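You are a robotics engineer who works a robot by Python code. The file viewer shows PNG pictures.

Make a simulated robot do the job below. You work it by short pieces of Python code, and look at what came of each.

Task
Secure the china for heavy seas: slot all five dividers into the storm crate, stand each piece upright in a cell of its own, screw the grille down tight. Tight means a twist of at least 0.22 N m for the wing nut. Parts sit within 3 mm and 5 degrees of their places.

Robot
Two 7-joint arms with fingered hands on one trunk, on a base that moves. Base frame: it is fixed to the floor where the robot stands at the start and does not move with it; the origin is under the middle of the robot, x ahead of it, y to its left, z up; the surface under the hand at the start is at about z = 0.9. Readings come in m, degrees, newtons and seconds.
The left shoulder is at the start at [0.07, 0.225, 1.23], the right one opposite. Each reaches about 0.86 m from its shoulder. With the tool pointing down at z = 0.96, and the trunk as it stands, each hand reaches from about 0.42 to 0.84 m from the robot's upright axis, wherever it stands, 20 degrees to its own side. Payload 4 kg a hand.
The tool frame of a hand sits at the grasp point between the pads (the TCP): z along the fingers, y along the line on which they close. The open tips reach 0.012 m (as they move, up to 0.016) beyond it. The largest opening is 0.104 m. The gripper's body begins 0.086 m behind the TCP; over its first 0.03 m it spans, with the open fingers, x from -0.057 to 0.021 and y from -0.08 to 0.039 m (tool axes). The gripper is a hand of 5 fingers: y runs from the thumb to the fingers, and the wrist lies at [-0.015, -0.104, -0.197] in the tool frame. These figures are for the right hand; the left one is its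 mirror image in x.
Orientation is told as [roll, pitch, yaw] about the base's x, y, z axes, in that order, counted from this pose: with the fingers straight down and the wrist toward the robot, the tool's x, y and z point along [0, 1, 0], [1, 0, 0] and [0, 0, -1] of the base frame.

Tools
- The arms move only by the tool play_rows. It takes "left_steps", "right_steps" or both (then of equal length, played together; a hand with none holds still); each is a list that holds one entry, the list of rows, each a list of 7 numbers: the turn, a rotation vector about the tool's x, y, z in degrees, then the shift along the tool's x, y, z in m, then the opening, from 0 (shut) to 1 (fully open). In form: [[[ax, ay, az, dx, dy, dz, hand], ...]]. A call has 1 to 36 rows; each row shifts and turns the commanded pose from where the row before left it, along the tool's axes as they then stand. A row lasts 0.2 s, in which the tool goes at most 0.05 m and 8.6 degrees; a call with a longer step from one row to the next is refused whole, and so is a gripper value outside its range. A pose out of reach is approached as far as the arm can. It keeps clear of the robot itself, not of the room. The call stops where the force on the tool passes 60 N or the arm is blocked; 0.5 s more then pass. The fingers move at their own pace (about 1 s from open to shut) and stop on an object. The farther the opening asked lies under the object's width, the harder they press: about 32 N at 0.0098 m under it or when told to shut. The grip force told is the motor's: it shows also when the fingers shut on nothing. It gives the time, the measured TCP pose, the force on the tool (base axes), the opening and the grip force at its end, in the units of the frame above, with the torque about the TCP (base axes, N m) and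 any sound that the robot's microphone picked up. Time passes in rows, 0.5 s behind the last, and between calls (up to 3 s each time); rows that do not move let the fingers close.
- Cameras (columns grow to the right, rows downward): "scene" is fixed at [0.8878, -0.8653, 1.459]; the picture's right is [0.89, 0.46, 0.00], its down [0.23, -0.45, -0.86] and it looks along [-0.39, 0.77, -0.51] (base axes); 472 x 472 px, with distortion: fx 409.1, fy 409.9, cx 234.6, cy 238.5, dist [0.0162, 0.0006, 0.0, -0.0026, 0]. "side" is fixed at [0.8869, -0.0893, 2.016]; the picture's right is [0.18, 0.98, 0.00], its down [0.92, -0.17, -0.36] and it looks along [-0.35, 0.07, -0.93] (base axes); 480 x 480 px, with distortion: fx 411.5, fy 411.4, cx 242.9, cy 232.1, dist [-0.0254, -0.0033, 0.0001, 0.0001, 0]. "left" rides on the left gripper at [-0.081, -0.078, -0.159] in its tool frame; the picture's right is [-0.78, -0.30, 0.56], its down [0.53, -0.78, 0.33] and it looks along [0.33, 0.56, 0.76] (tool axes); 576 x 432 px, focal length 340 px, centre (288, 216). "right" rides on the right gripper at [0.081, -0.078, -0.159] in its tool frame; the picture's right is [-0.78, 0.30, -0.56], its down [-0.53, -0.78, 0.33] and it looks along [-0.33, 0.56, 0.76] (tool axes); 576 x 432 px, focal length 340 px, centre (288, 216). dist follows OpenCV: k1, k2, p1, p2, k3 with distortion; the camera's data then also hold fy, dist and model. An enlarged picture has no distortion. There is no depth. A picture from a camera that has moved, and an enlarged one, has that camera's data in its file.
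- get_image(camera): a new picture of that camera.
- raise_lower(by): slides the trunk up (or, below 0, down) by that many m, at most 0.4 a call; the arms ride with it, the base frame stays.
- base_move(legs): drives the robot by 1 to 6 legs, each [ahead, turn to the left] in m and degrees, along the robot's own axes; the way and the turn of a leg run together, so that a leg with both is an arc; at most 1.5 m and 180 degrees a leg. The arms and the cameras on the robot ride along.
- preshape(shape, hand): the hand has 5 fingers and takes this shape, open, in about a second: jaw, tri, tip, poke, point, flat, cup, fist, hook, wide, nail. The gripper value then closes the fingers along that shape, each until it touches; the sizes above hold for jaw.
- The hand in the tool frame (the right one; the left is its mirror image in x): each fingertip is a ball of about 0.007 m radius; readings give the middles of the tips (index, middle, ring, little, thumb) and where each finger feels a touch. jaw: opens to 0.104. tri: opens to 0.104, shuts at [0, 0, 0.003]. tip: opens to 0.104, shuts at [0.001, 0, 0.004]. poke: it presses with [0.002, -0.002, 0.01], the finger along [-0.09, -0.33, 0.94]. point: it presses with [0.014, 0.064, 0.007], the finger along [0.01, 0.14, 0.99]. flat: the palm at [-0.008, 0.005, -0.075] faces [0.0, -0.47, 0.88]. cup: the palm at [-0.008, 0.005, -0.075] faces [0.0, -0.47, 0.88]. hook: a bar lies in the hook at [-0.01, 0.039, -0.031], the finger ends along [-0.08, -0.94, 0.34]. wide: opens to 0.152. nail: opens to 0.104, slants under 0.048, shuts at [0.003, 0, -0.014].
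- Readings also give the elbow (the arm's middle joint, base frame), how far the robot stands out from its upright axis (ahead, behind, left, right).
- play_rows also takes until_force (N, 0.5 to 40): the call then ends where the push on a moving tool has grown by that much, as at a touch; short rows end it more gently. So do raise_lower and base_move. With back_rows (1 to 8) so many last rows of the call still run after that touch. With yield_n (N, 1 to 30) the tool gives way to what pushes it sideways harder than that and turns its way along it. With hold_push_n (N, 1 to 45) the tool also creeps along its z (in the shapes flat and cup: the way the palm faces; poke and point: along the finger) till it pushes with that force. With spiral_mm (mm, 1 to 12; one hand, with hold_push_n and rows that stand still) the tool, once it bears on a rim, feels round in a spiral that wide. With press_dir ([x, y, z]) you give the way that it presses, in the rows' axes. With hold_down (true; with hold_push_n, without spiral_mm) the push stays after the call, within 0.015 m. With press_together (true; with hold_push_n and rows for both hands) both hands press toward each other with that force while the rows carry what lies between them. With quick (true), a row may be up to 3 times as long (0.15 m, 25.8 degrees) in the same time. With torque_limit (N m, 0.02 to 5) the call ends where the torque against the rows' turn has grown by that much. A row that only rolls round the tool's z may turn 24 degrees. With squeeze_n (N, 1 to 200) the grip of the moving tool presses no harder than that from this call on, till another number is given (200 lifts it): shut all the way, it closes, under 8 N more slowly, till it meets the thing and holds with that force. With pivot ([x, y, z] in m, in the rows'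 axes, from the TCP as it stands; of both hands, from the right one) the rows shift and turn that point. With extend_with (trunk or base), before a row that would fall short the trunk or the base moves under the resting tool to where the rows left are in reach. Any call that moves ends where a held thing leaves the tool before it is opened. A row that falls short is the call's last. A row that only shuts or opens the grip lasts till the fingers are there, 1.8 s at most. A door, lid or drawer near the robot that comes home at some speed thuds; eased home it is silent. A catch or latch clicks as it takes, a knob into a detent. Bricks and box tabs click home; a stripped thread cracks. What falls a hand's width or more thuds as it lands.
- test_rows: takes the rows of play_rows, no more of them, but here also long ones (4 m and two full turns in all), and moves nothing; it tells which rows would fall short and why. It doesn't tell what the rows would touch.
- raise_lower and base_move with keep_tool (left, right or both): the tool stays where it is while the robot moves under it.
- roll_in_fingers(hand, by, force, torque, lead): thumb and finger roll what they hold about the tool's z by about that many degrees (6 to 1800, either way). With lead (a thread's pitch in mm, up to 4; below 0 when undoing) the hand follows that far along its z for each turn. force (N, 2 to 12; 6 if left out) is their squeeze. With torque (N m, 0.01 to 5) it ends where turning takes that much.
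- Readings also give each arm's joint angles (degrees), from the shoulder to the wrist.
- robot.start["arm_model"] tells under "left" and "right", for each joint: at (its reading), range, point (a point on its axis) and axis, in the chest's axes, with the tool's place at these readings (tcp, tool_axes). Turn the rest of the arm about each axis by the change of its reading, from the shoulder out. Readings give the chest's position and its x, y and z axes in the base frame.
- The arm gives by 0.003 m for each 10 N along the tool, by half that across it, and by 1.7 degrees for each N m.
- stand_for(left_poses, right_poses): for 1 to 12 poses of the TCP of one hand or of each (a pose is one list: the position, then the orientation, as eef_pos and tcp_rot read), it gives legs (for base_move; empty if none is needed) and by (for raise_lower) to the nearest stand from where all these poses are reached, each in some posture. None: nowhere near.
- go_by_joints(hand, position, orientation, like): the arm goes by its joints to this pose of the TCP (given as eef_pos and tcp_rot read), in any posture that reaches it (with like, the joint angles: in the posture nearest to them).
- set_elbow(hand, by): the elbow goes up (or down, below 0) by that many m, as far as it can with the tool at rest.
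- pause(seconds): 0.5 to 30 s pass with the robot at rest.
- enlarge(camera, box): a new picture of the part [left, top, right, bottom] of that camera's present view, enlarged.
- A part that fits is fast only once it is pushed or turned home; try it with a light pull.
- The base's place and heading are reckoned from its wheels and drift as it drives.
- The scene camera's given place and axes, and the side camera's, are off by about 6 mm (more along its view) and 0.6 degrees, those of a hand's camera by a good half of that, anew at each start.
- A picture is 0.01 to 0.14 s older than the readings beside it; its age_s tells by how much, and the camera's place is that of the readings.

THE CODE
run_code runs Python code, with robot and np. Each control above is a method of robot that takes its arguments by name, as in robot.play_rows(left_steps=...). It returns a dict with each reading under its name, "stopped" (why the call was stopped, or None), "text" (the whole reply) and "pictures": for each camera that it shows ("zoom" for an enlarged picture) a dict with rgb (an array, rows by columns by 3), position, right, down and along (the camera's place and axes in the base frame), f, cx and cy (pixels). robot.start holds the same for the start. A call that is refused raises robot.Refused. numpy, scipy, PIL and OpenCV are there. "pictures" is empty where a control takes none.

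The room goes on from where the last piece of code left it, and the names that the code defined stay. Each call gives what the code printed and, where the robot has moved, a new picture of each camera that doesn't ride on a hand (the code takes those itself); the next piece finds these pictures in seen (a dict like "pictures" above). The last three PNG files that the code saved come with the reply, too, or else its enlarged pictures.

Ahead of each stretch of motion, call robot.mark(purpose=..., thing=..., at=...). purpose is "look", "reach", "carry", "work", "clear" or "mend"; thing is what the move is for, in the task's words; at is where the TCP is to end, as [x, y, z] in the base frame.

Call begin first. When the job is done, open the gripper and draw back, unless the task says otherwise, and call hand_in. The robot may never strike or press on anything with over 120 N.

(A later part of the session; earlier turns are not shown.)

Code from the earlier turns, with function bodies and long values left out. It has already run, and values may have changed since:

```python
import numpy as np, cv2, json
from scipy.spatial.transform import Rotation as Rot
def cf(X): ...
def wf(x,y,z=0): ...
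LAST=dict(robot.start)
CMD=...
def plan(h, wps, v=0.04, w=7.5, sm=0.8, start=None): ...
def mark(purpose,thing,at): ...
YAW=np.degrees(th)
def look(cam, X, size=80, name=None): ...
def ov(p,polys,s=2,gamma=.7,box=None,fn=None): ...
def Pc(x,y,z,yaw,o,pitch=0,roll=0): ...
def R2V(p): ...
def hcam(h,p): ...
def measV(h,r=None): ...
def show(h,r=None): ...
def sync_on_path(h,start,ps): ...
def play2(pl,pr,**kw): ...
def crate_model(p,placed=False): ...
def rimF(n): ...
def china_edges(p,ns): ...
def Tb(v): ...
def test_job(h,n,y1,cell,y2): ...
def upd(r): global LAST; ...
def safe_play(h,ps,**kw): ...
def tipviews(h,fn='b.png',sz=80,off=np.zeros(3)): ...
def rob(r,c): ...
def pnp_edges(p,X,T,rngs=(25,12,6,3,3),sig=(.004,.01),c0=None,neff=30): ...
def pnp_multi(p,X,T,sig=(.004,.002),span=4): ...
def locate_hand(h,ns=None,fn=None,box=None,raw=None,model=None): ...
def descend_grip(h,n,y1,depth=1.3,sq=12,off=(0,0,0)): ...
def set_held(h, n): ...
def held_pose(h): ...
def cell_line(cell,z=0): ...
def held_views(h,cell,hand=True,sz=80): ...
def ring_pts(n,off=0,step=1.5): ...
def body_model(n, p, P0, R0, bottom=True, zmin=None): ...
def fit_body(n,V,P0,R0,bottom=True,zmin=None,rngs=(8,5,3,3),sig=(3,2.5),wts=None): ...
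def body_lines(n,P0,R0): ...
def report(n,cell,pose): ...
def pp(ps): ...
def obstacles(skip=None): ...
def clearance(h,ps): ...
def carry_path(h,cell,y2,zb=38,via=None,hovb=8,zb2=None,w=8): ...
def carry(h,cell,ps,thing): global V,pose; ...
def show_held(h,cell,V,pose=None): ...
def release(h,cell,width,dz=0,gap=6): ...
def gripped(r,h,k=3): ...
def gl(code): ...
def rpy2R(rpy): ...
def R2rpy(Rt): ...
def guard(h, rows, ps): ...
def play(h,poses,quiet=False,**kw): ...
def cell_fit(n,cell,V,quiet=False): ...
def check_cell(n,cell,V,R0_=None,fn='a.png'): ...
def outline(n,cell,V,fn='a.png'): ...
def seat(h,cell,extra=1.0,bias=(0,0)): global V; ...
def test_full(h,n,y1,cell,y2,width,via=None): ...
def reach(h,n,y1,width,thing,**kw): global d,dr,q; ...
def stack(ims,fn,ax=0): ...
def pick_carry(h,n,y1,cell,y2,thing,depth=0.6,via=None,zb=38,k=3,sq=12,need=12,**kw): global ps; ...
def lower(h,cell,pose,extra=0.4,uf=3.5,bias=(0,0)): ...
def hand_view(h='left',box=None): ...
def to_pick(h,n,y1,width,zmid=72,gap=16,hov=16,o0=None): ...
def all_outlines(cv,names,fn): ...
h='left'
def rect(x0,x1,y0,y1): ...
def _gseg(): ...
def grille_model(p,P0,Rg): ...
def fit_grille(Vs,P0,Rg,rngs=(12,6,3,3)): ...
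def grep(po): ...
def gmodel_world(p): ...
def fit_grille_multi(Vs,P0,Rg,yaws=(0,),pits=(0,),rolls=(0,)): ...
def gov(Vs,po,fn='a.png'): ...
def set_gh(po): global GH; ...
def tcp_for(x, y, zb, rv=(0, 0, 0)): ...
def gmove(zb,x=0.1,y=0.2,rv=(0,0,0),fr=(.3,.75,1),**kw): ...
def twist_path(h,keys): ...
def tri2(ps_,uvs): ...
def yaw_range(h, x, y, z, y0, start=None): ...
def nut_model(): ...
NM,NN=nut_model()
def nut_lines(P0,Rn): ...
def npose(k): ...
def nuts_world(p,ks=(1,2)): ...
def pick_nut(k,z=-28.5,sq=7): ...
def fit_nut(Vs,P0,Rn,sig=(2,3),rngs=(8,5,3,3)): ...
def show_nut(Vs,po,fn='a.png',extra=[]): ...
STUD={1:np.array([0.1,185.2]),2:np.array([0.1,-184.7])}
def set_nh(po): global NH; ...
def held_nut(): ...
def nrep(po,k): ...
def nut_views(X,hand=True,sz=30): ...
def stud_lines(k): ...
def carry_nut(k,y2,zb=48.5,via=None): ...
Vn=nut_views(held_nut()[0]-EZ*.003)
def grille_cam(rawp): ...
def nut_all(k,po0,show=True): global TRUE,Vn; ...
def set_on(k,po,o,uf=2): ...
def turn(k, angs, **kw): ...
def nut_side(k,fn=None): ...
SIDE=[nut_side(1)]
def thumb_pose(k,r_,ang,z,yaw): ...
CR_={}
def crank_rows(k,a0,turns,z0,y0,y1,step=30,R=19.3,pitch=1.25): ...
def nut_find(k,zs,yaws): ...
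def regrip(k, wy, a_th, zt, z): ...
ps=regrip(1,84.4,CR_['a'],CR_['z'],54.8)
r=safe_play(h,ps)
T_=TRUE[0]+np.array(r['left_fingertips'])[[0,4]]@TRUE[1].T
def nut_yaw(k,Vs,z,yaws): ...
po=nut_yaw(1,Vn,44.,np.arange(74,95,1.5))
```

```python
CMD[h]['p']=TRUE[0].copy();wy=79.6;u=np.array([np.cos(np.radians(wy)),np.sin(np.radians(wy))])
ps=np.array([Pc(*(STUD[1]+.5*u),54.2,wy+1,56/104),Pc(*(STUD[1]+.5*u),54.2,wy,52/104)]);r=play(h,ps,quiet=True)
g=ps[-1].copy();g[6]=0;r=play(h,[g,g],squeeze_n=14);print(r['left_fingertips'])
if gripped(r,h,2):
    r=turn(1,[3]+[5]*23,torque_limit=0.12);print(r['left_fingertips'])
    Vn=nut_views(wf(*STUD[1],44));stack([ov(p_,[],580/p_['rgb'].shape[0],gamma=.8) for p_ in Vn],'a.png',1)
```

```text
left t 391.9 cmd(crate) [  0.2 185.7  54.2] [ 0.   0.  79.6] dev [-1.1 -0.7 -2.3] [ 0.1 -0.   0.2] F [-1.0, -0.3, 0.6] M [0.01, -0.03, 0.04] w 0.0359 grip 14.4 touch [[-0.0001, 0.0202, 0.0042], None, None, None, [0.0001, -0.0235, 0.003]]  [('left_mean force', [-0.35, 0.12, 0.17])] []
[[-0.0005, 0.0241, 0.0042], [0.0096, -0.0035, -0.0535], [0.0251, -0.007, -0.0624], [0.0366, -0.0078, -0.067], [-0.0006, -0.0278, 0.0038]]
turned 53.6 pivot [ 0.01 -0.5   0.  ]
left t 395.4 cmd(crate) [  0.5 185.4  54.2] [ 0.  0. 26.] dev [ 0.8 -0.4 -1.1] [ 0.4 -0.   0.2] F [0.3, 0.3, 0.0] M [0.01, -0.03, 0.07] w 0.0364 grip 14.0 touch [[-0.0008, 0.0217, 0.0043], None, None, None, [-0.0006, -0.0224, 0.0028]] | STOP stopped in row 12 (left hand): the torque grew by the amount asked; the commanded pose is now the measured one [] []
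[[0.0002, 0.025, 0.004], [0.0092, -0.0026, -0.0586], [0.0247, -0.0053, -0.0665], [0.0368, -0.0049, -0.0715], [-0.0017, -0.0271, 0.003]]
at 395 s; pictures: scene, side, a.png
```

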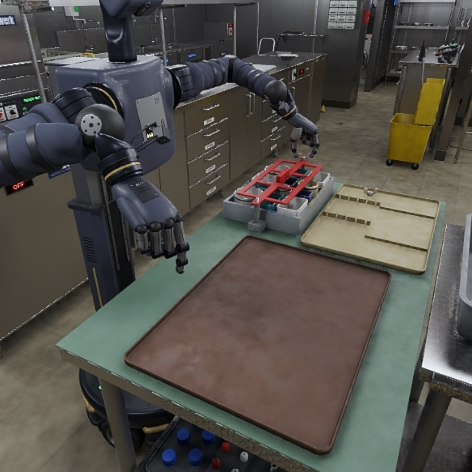

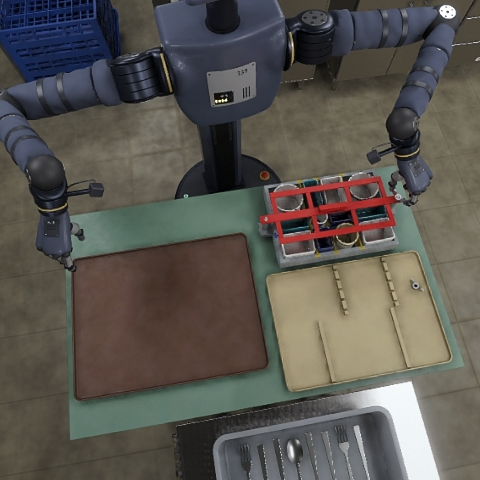

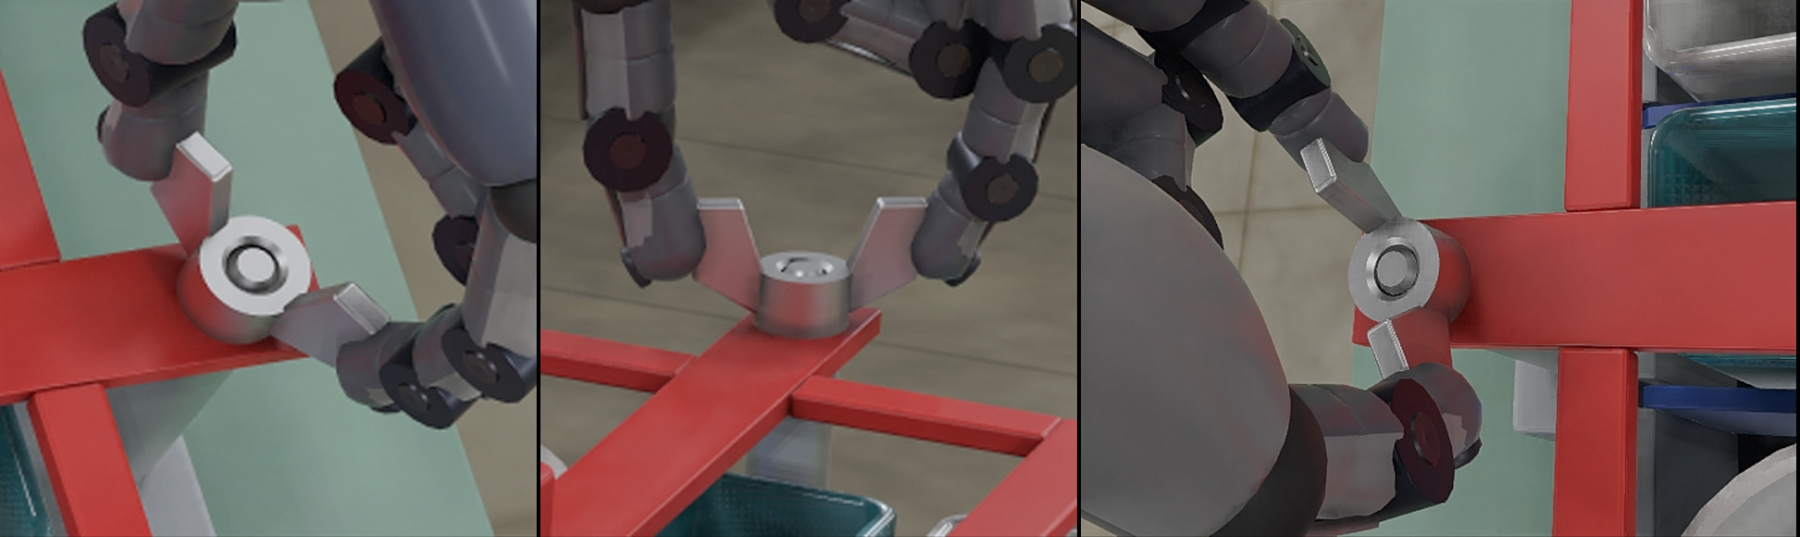

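```python
po=nut_yaw(1,Vn[:2],43.8,np.arange(20,36,2))
r=turn(1,[2]+[2.5]*24,torque_limit=0.22);print(r['left_fingertips'],r['left_tcp_rot'])
Vn=nut_views(wf(*STUD[1],44));po=nut_yaw(1,Vn[:2],43.8,CMD[h]['rpy'][2]+np.arange(-2,18,2));stack([ov(p_,[],580/p_['rgb'].shape[0],gamma=.8) for p_ in Vn],'b.png',1);
```

```text
[(67, 83), (68, 81)] hub top [  0.14 185.46  43.64] bottom off [-0.03  0.39] z 33.24 tilt(x,y) deg [ 0.4 -0.7] wing yaw 27.8
turned 62.0 pivot [ 0.01 -0.5   0.  ]
left t 401.2 cmd(crate) [  0.5 184.9  54.2] [  0.   0. -36.] dev [2.4 0.7 0.2] [ 0.4 -0.3  0. ] F [-0.5, 2.1, 4.0] M [-0.01, 0.0, 0.0] w 0.0 grip 5.5 touch None  [] []
[[-0.0019, 0.002, 0.0026], [0.0096, -0.0038, -0.0524], [0.0258, -0.0073, -0.0595], [0.0359, -0.0073, -0.0662], [0.0012, -0.0069, 0.0043]] [0.5, 0.0, -36.0]
[(26, 35), (25, 28)] hub top [  0.35 184.95  43.79] bottom off [ 0.21 -0.26] z 33.39 tilt(x,y) deg [0.2 0. ] wing yaw -30.2
at 401 s; pictures: scene, side, a.png, b.png
```

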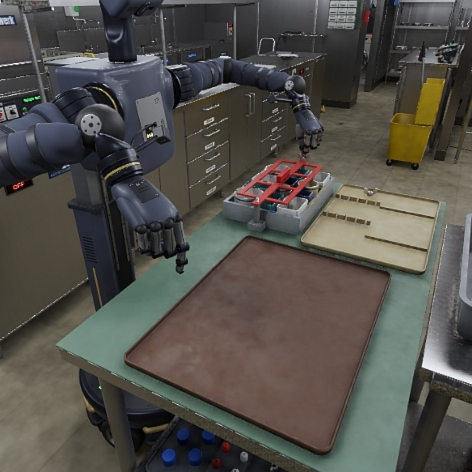

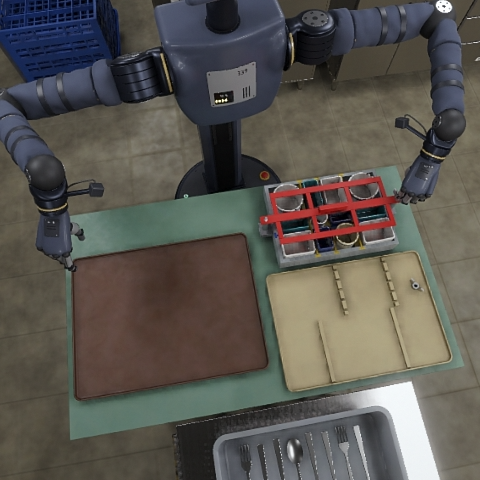

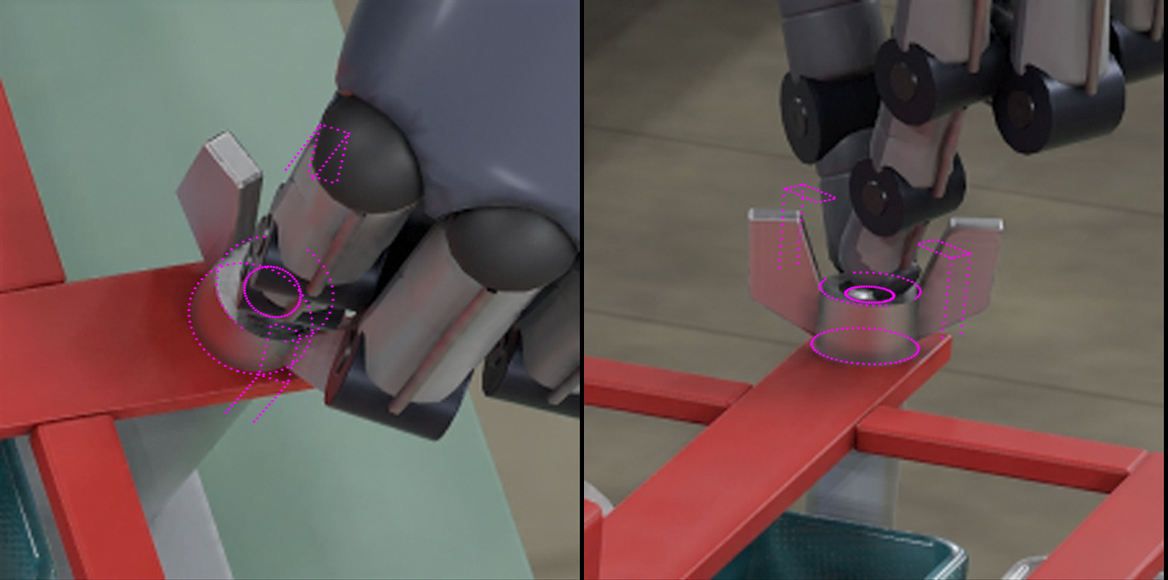

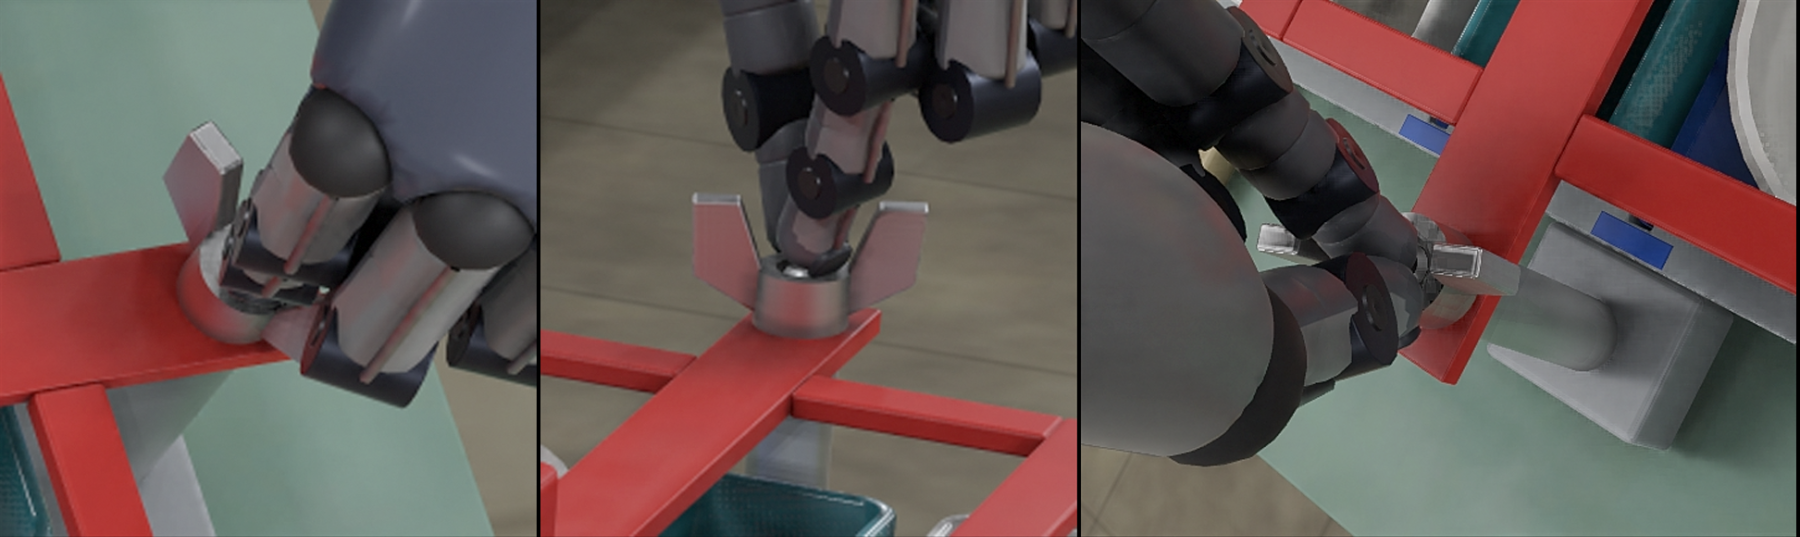

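```python
a=look('side',wf(*STUD[1],48),40);b=look('scene',wf(*STUD[1],48),40)
c=robot.get_image(camera='left')['pictures']['left']
from PIL import Image
Image.fromarray(np.hstack([np.array(Image.fromarray(x['rgb']).resize((560,560))) for x in (a,b)])).save('n1.png')
Image.fromarray(c['rgb']).resize((1152,864)).save('n2.png')
```

```text
at 401 s; pictures: n1.png, n2.png
```

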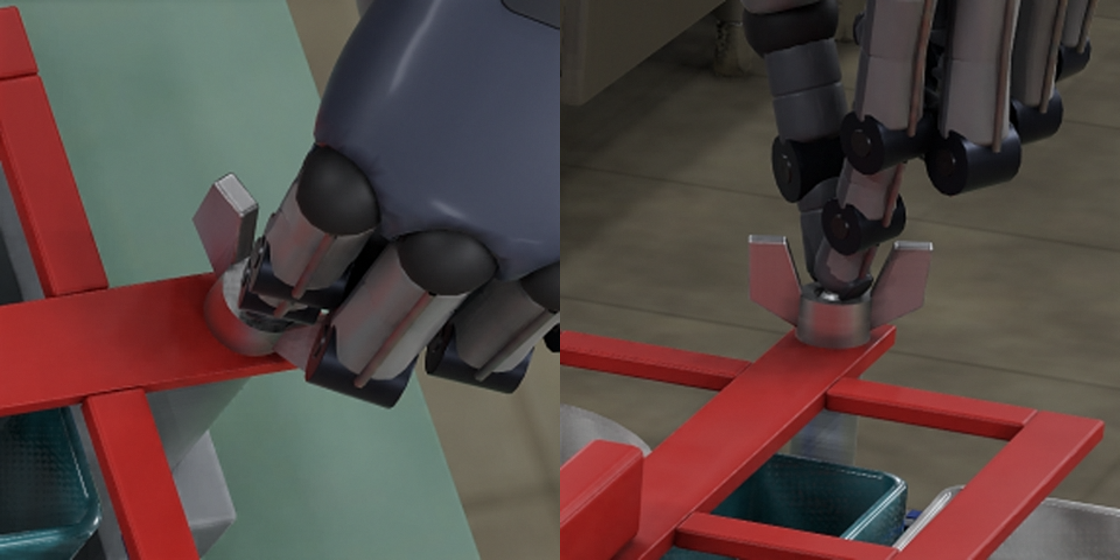

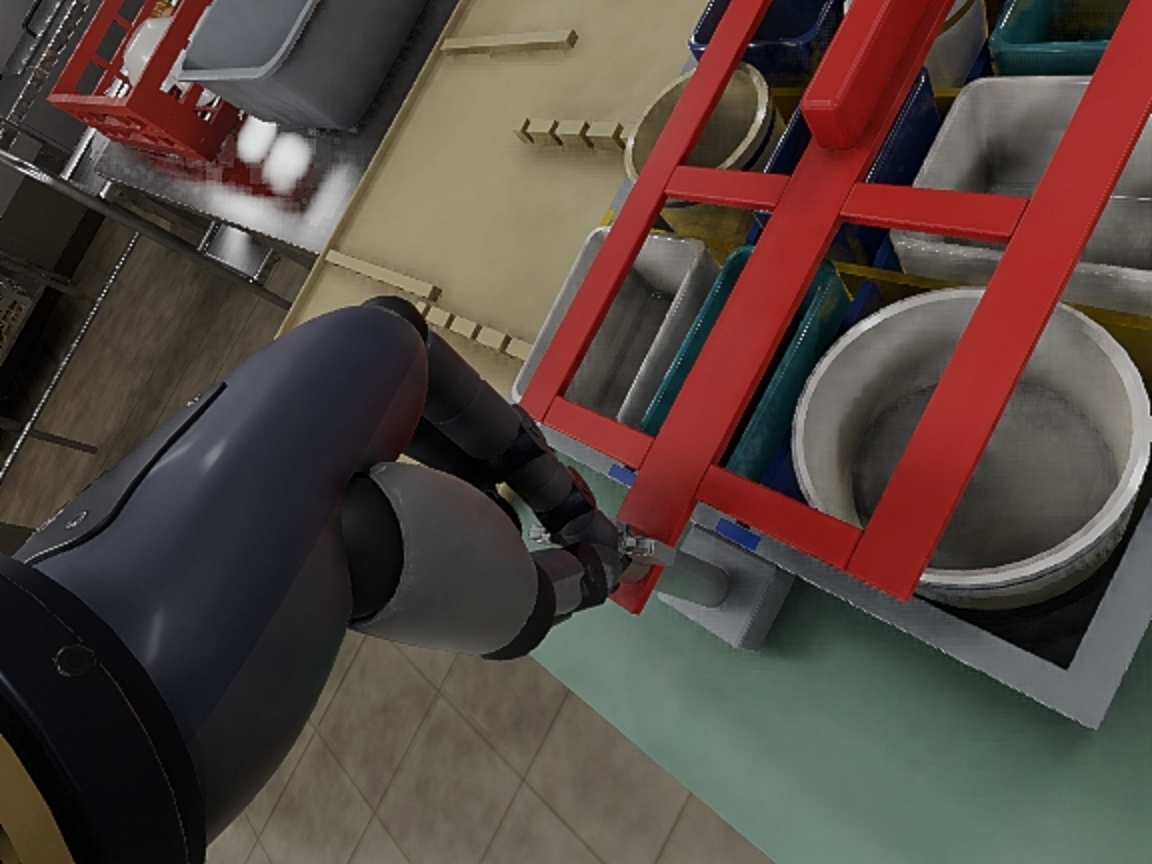

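```python
h='left'
print(np.unique(NM[np.abs(NM[:,0])>9.5][:,[0,2]].round(0),axis=0)[-30:].T)
ps=plan(h,[(wf(.2,185.1,57),[0,0,-40],.14,.004),(wf(.1,185.2,56),[0,0,-75],30/104),(wf(.1,185.2,53),[0,0,-110],30/104)])
pp(ps)
mark('mend','wing nut 1',wf(.1,185.2,45))
r=safe_play(h,ps,until_force=4)
print(r['left_fingertips'])
po1,o=nut_all(1,(wf(*STUD[1],43.7),Rot.from_euler('z',24,degrees=True).as_matrix()))
```

```text
[[-22. -21. -20. -19. -18. -17. -16. -15. -14. -13.  13.  14.  15.  16.  17.  18.  19.  20.  21.  22.]
 [ 12.  12.  12.  12.  12.  12.  12.  12.  12.  12.  12.  12.  12.  12.  12.  12.  12.  12.  12.  12.]]
[[   0.44  184.95   54.82    0.      0.    -37.08    0.03]
 [   0.29  185.04   56.03    0.      0.    -40.91    0.1 ]
 [   0.19  185.11   56.69    0.      0.    -47.28    0.17]
 [   0.16  185.14   56.59    0.      0.    -54.41    0.2 ]
 [   0.14  185.16   56.38    0.      0.    -61.59    0.23]
 [   0.12  185.18   56.16    0.      0.    -68.77    0.26]
 [   0.1   185.2    55.82    0.      0.    -75.94    0.28]
 [   0.1   185.2    55.3     0.      0.    -83.12    0.29]
 [   0.1   185.2    54.69    0.      0.    -90.29    0.29]
 [   0.1   185.2    54.07    0.      0.    -97.47    0.29]
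 [   0.1   185.2    53.5     0.      0.   -104.22    0.29]
 [   0.1   185.2    53.12    0.      0.   -108.63    0.29]
 [   0.1   185.2    53.      0.      0.   -110.      0.29]]
left t 402.9 cmd(crate) [  0.1 185.2  54.8] [  0.     0.   -89.03] dev [-0.2  0.7  0. ] [ 0.  -0.1 46.1] F [-0.7, 0.7, 0.4] M [0.02, 0.05, 0.0] w 0.0222 grip 0.1 touch None | STOP stopped in row 4 (left hand): the force on the tool changed by as much as was asked; the commanded pose now lies on the row's line, as far along as the tool got [] []
[[-0.0004, 0.0191, 0.004], [0.0097, -0.0043, -0.0466], [0.0248, -0.0066, -0.055], [0.0366, -0.0093, -0.0623], [0.0, -0.0185, 0.0032]]
hand (354, 0.65) [-0.8  0.2  1. ] true tcp [ -0.96 187.05  54.91] [  0.17  -0.01 -43.11] cmd [  0.1 185.2  54.8]
[(39, 46), (44, 52), (66, 80)] hub top [  0.15 185.23  43.83] bottom off [-0.01  0.15] z 33.43 tilt(x,y) deg [ 0.3 -0.6] wing yaw 19.0
at 403 s; pictures: scene, side, a.png
```

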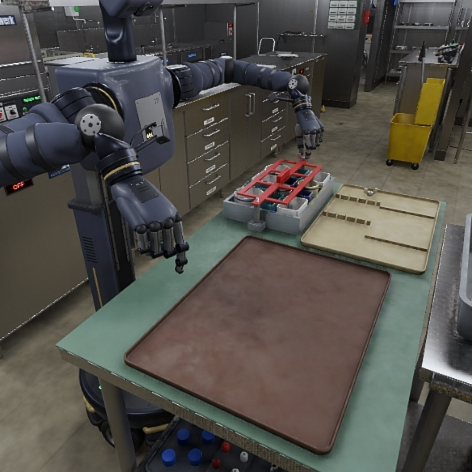

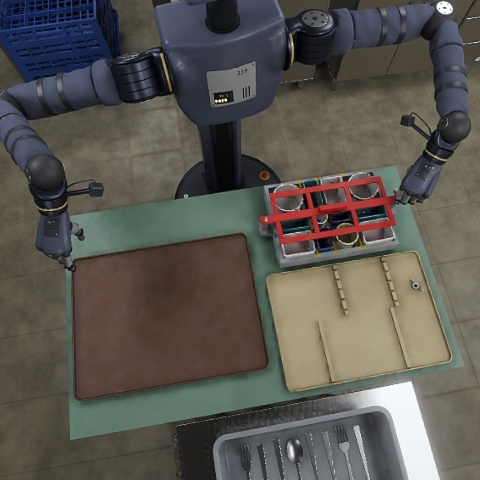

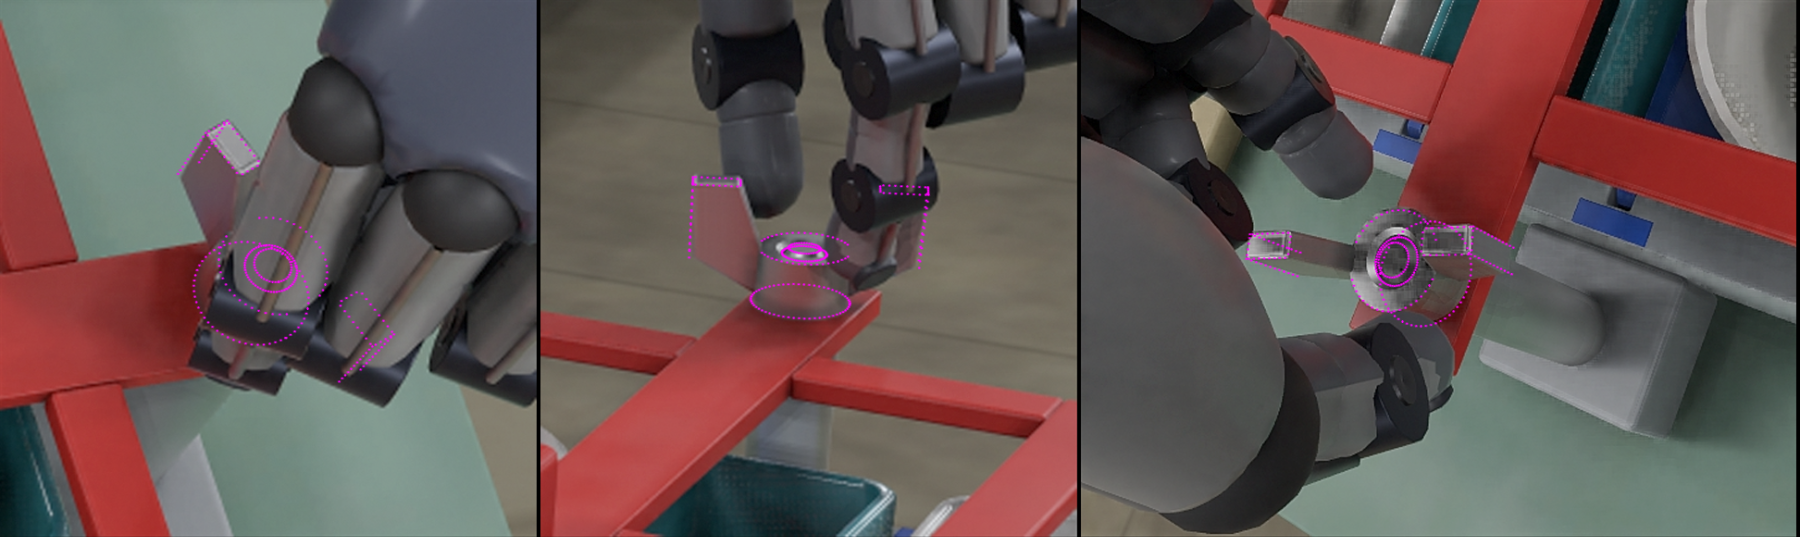

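```python
CMD[h]['p']=TRUE[0].copy();CMD[h]['rpy']=np.array([0.,0.,LAST['left_tcp_rot'][2]]);CMD[h]['o']=.22
ps=plan(h,[(wf(.1,185.2,54.5),[0,0,-70],30/104),(wf(.1,185.2,51),[0,0,-100],30/104),(wf(.1,185.2,47),[0,0,-115],28/104)])
pp(ps)
r=safe_play(h,ps)
print(r['left_fingertips'])
po1,o=nut_all(1,po1)
```

```text
[[  -0.9   186.94   54.89    0.      0.    -44.4     0.22]
 [  -0.71  186.61   54.81    0.      0.    -49.24    0.24]
 [  -0.43  186.12   54.71    0.      0.    -56.42    0.25]
 [  -0.15  185.64   54.56    0.      0.    -63.93    0.27]
 [   0.04  185.3    54.18    0.      0.    -71.44    0.28]
 [   0.1   185.2    53.45    0.      0.    -78.95    0.29]
 [   0.1   185.2    52.58    0.      0.    -86.46    0.29]
 [   0.1   185.2    51.66    0.      0.    -93.97    0.29]
 [   0.1   185.2    50.38    0.      0.   -101.48    0.28]
 [   0.1   185.2    48.68    0.      0.   -108.66    0.28]
 [   0.1   185.2    47.4     0.      0.   -113.5     0.27]
 [   0.1   185.2    47.      0.      0.   -115.      0.27]]
left t 405.7 cmd(crate) [  0.1 185.2  47. ] [   0.    0. -115.] dev [ 2.1 -1.6 -1.2] [ 0.4 -0.1 -0.5] F [0.5, 0.0, -0.3] M [0.0, -0.02, -0.01] w 0.0289 grip 0.1 touch None  [] []
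[[-0.0001, 0.0217, 0.0044], [0.0097, -0.0043, -0.0466], [0.0248, -0.0066, -0.055], [0.0366, -0.0093, -0.0623], [0.0001, -0.0216, 0.0018]]
hand (277, 0.77) [0.7 0.7 1.7] true tcp [  2.02 185.69  47.57] [  -0.08    0.35 -115.51] cmd [  0.1 185.2  47. ]
[(11, 13), (44, 61), (52, 65)] hub top [  0.6  184.67  44.44] bottom off [ 0.7  -0.64] z 34.04 tilt(x,y) deg [-1.1  0.6] wing yaw 19.0
at 406 s; pictures: scene, side, a.png
```

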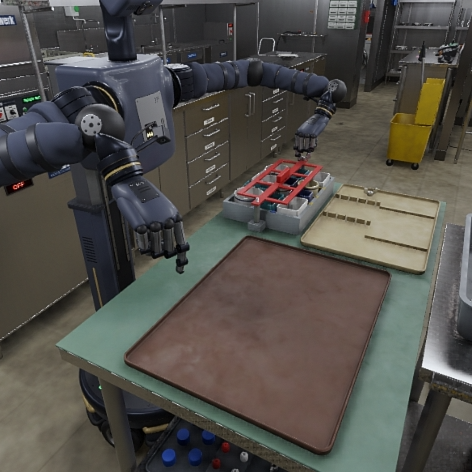

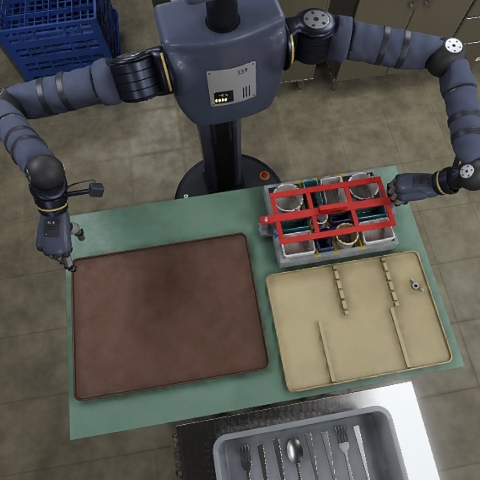

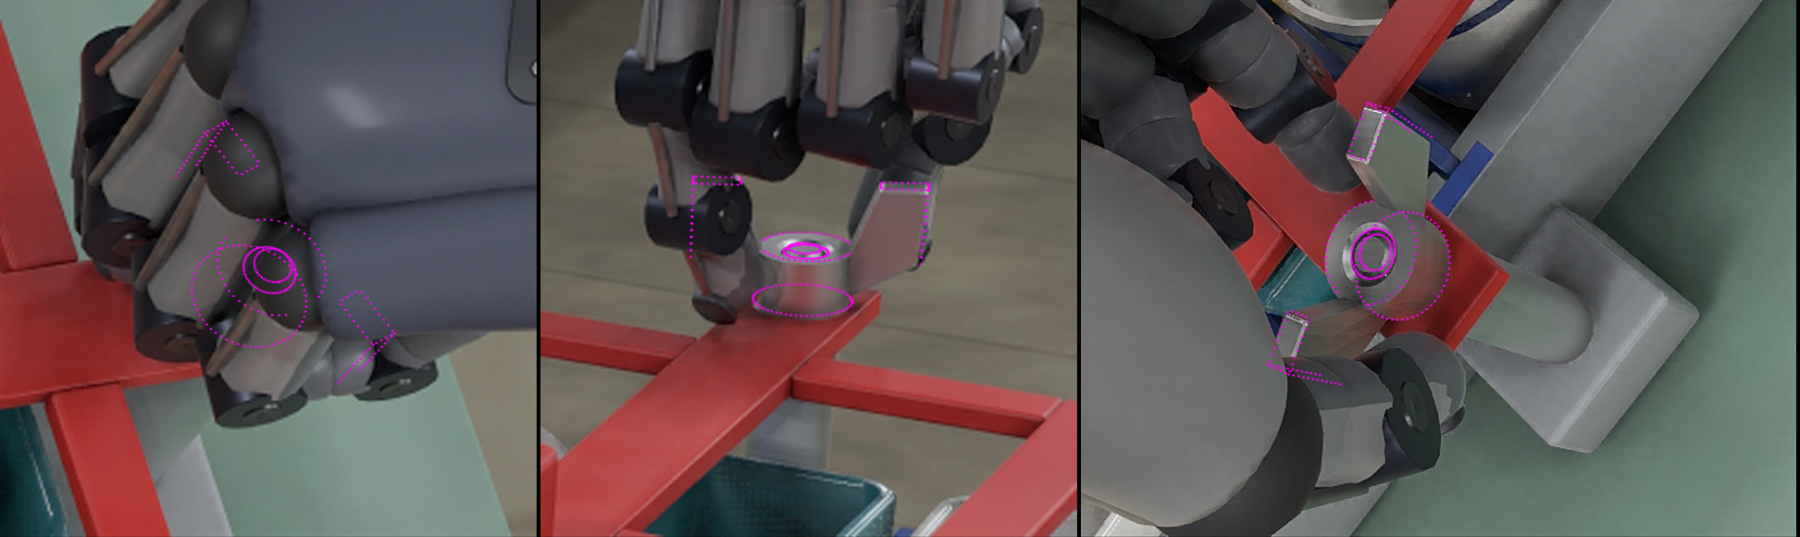

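```python
CMD[h]['p']=wf(1.7,185.9,47.2)
ps=np.array([Pc(.9,185.5,46.2,-116,26/104,pitch=-1.5),Pc(.2,185.2,45.0,-117,24/104,pitch=-3.2),Pc(.1,185.2,44.4,-118,22/104,pitch=-4)])
mark('reach','wing nut 1',wf(.1,185.2,44.4))
r=play(h,ps,until_force=3)
print(r['left_fingertips'])
if not r['stopped']:
    g=ps[-1].copy();g[6]=0
    r=play(h,[g,g],squeeze_n=12);print(r['left_fingertips'])
po1,o=nut_all(1,po1)
```

```text
left t 406.8 cmd(crate) [  0.1 185.2  44.4] [   0.   -4. -118.] dev [ 1.7 -2.  -0. ] [ 0.2 -0.2 -0.1] F [1.5, 2.3, 0.9] M [0.04, -0.05, 0.04] w 0.0221 grip 0.0 touch [[0.0007, 0.0092, 0.0011], None, None, None, [0.0037, -0.0192, 0.0109]]  [] []
[[-0.001, 0.0136, 0.0031], [0.0079, -0.0043, -0.0498], [0.0249, -0.0067, -0.0577], [0.0361, -0.0078, -0.0651], [0.0004, -0.0175, 0.0023]]
left t 408.1 cmd(crate) [  0.1 185.2  44.4] [   0.   -4. -118.] dev [ 1.7 -2.4  0.4] [ 0.2 -0.2 -0.1] F [0.9, 0.9, 1.5] M [0.12, -0.04, 0.01] w 0.0162 grip 12.2 touch [[0.0003, 0.0092, 0.0023], None, None, None, [0.0029, -0.0188, 0.0112]]  [('left_mean force', [0.71, 1.25, 1.12])] []
[[-0.0011, 0.0137, 0.0038], [0.0079, -0.0036, -0.0576], [0.0249, -0.0058, -0.0632], [0.0361, -0.0068, -0.0687], [-0.0003, -0.0173, 0.0027]]
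hand (471, 0.59) [0.3 2.4 0.7] true tcp [ -0.1  185.79  45.04] [   0.21   -3.62 -118.22] cmd [  0.1 185.2  44.4]
[(7, 12), (54, 58), (55, 61)] hub top [  0.54 185.19  43.72] bottom off [0.73 0.04] z 33.33 tilt(x,y) deg [-1.6 -0.3] wing yaw 21.4
at 408 s; pictures: scene, side, a.png
```

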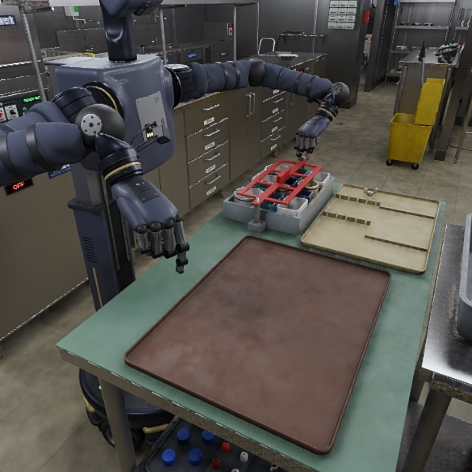

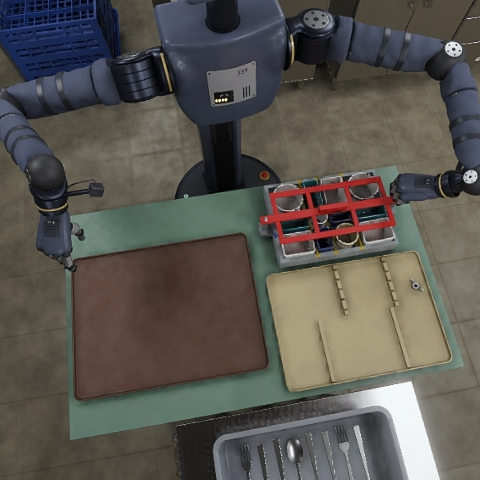

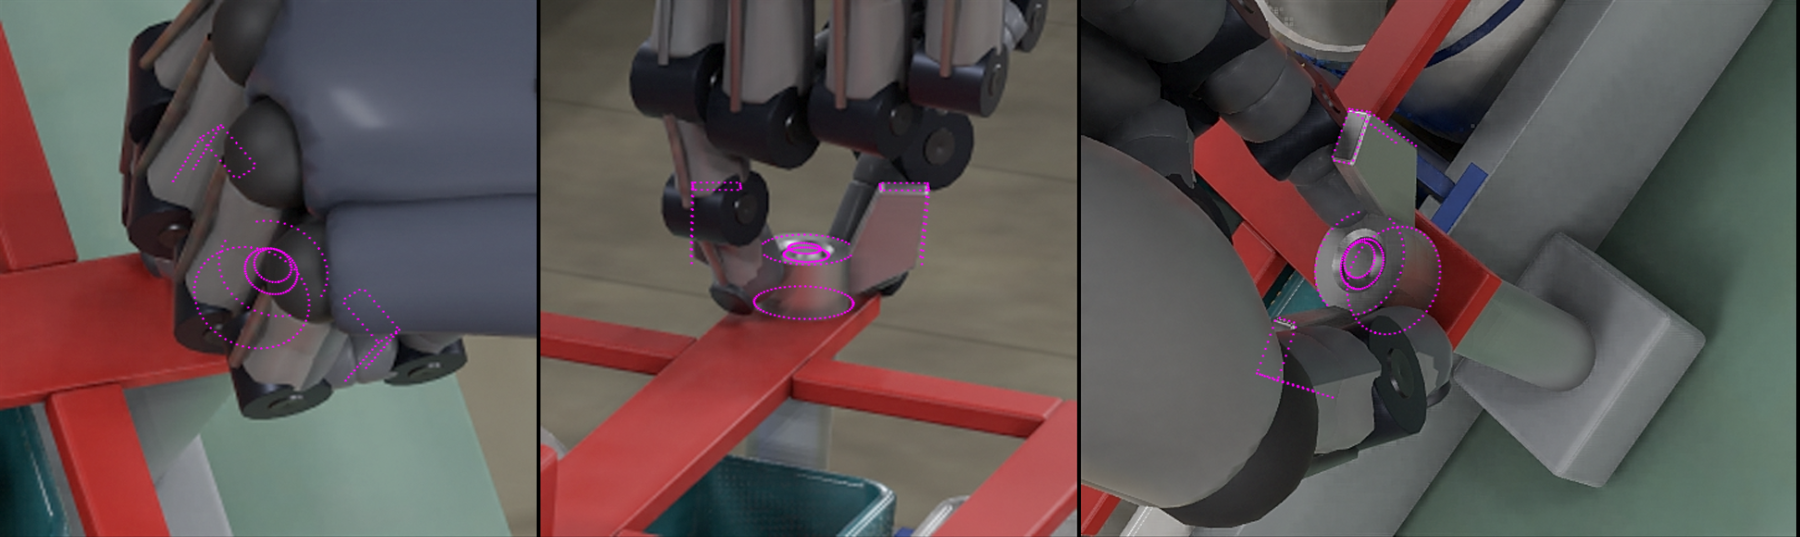

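```python
ps=np.array([Pc(.2,185.0,45.0,-119,0,pitch=-3.3),Pc(.2,184.9,45.4,-120.5,0,pitch=-2.7),Pc(.2,184.9,45.4,-122,0,pitch=-2.7),Pc(.2,184.9,45.4,-122,0,pitch=-2.7)])
mark('work','wing nut 1',wf(.1,185.2,45.4))
r=play(h,ps)
print(r['left_fingertips'])
po1,o=nut_all(1,po1)
```

```text
left t 409.0 cmd(crate) [  0.2 184.9  45.4] [   0.    -2.7 -122. ] dev [ 1.8 -2.2 -0.5] [ 0.4 -0.1 -0. ] F [1.5, 1.3, -1.8] M [0.06, -0.04, 0.05] w 0.0151 grip 11.8 touch [[-0.0012, 0.0097, 0.0022], None, None, None, [0.0014, -0.0191, 0.0109]]  [] []
[[-0.0011, 0.0137, 0.0038], [0.0082, -0.0024, -0.0581], [0.0252, -0.0049, -0.065], [0.0369, -0.0055, -0.0705], [-0.0007, -0.0167, 0.0021]]
hand (331, 0.85) [0.5 1.2 0.6] true tcp [  0.79 185.28  45.17] [  -0.04   -2.37 -122.06] cmd [  0.2 184.9  45.4]
[(7, 8), (30, 44), (41, 52)] hub top [  0.53 184.69  44.29] bottom off [ 1.19 -0.46] z 33.91 tilt(x,y) deg [-4.2 -0.2] wing yaw 22.7
at 409 s; pictures: scene, side, a.png
```

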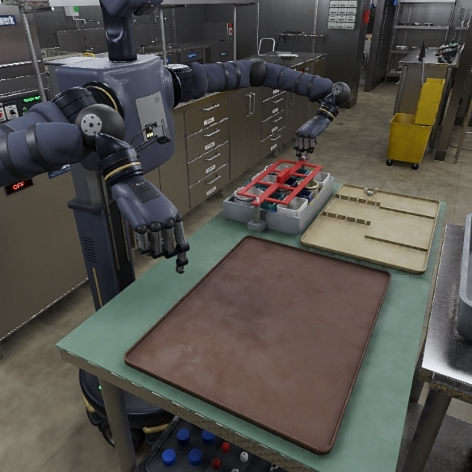

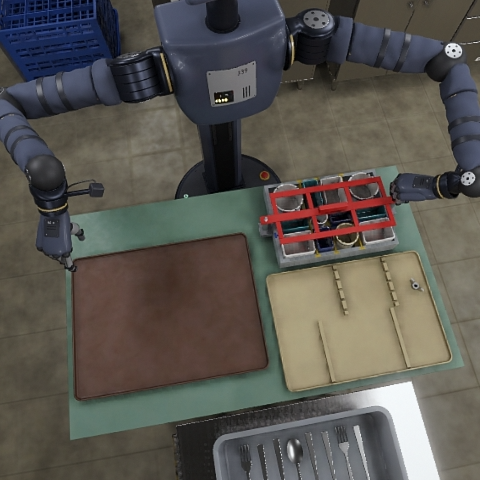

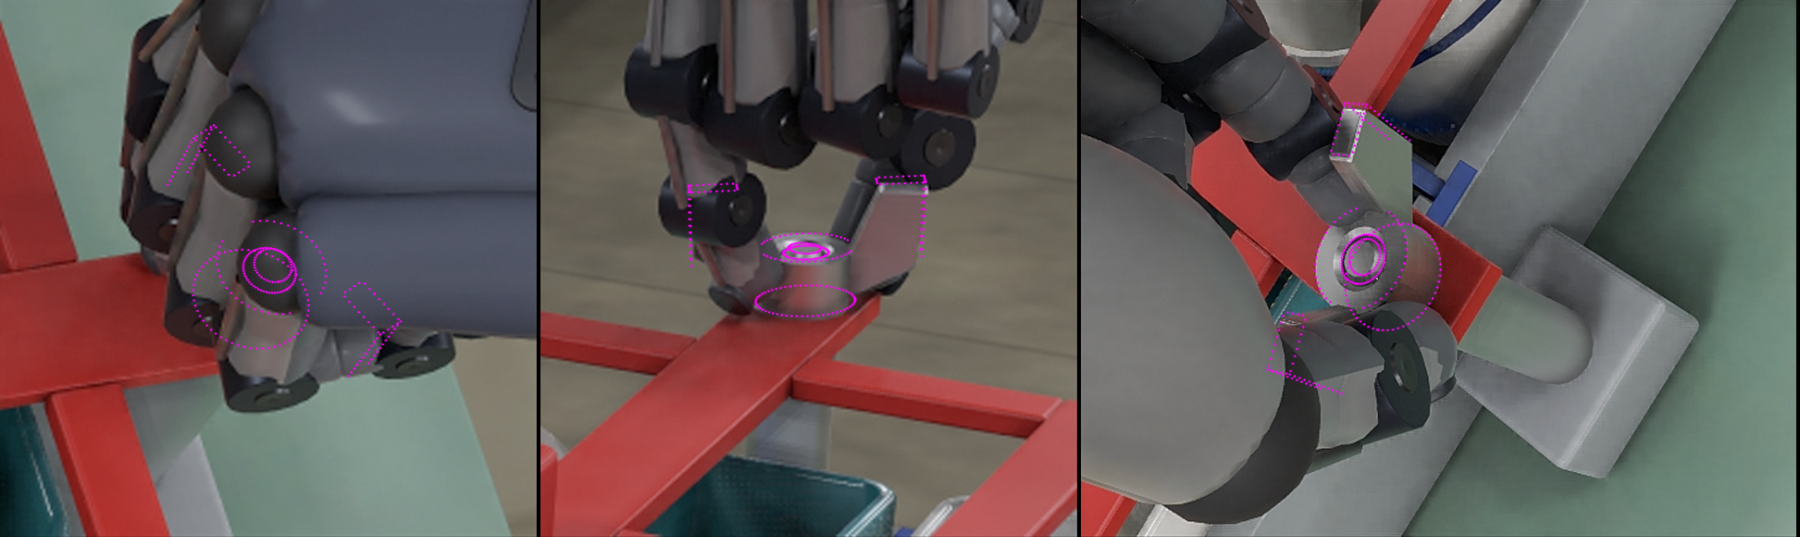

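```python
ps=np.array([Pc(.0,185.0,45.5,-123,23/104,pitch=-2.7),Pc(-.2,185.0,45.9,-125,23/104,pitch=-2.7),Pc(-.3,185.0,46.0,-127,21/104,pitch=-2.7),Pc(-.3,185.0,46.0,-127,0,pitch=-2.7),Pc(-.3,185.0,46.0,-127,0,pitch=-2.7)])
r=play(h,ps,squeeze_n=12)
print(r['left_fingertips'])
po1,o=nut_all(1,(wf(*STUD[1],43.7),Rot.from_euler('z',19,degrees=True).as_matrix()))
```

```text
left t 411.2 cmd(crate) [ -0.3 185.   46. ] [   0.    -2.7 -127. ] dev [ 1.6 -1.2 -0.7] [ 0.6 -0.3 -0.2] F [3.1, 0.8, -0.4] M [0.12, -0.11, 0.09] w 0.0177 grip 12.1 touch [[-0.0032, 0.0104, 0.0029], None, None, None, [0.0, -0.0185, 0.0104]]  [('left_mean force', [2.41, 1.31, 0.0])] []
[[-0.0011, 0.0137, 0.0038], [0.0081, -0.0031, -0.0552], [0.0249, -0.0071, -0.0623], [0.0362, -0.0081, -0.0665], [-0.0015, -0.016, 0.0032]]
hand (515, 0.71) [-0.8  2.3  0.7] true tcp [  0.94 185.77  45.67] [   0.02   -2.06 -127.21] cmd [ -0.3 185.   46. ]
[(3, 6), (40, 49), (53, 58)] hub top [  0.24 185.26  44.06] bottom off [ 0.3  -0.19] z 33.67 tilt(x,y) deg [-0.9  1.4] wing yaw 20.1
at 411 s; pictures: scene, side, a.png
```

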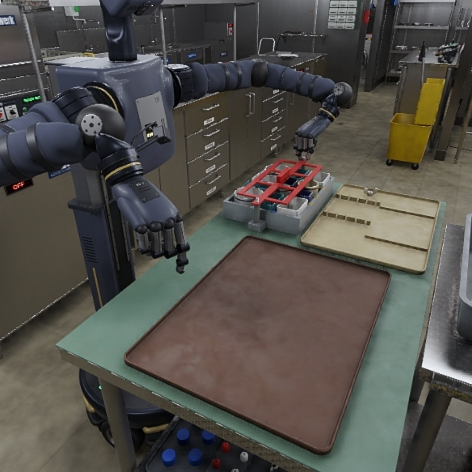

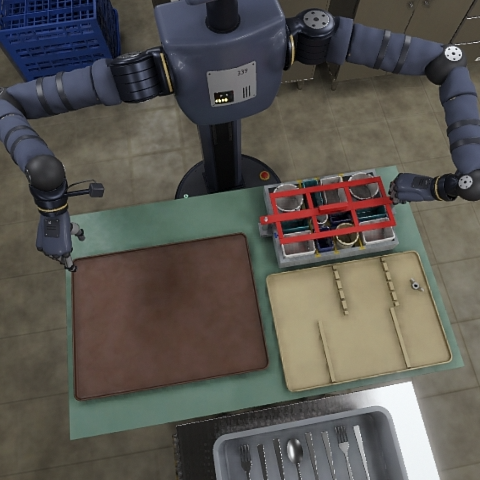

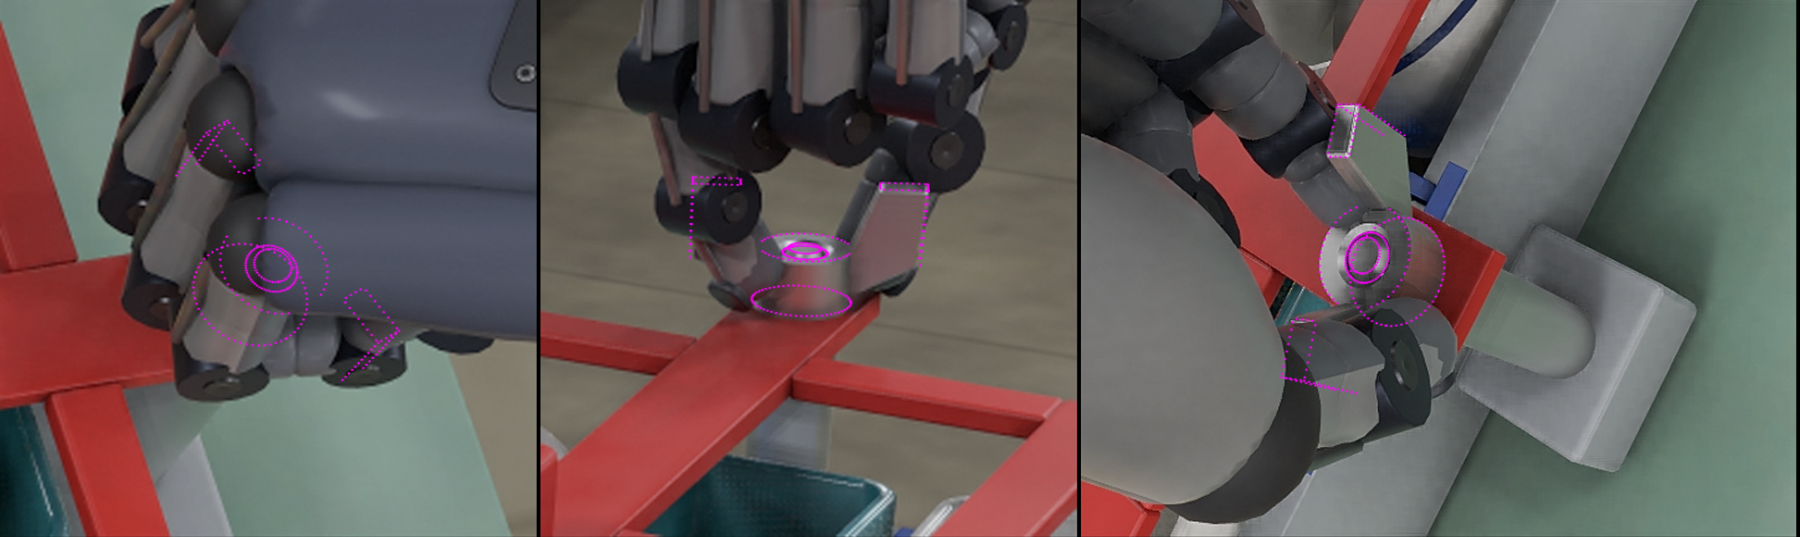

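```python
ps=np.array([Pc(-.6,184.8,46.6,-126.5,22/104,pitch=-2.4),Pc(-.9,184.6,48.0,-126,22/104,pitch=-2),Pc(-.9,184.6,48.4,-126,21/104,pitch=-1.8),Pc(-.9,184.6,48.4,-126,0,pitch=-1.8),Pc(-.9,184.6,48.4,-126,0,pitch=-1.8)])
r=play(h,ps,squeeze_n=12)
print(r['left_fingertips'])
po1,o=nut_all(1,(wf(*STUD[1],43.7),Rot.from_euler('z',19,degrees=True).as_matrix()))
```

```text
left t 413.0 cmd(crate) [ -0.9 184.6  48.4] [   0.    -1.8 -126. ] dev [ 0.6 -2.  -0.4] [ 0.1 -0.3 -0.4] F [1.5, 0.1, 0.0] M [-0.01, -0.03, 0.05] w 0.0185 grip 5.6 touch [[-0.0057, 0.0105, 0.0036], None, None, None, [-0.0011, -0.0108, 0.0038]]  [('left_mean force', [1.47, -0.07, -0.16])] []
[[-0.0021, 0.014, 0.0028], [0.0084, -0.0026, -0.0565], [0.0253, -0.0061, -0.0631], [0.0366, -0.0071, -0.0695], [-0.0015, -0.016, 0.0032]]
hand (537, 0.67) [-1.2  1.4  1.3] true tcp [ -0.33 185.09  48.5 ] [   0.28   -1.53 -126.47] cmd [ -0.9 184.6  48.4]
[(12, 18), (50, 56), (51, 56)] hub top [  0.22 184.73  43.35] bottom off [ 0.18 -0.98] z 32.96 tilt(x,y) deg [-0.3  2.9] wing yaw 20.1
at 413 s; pictures: scene, side, a.png
```

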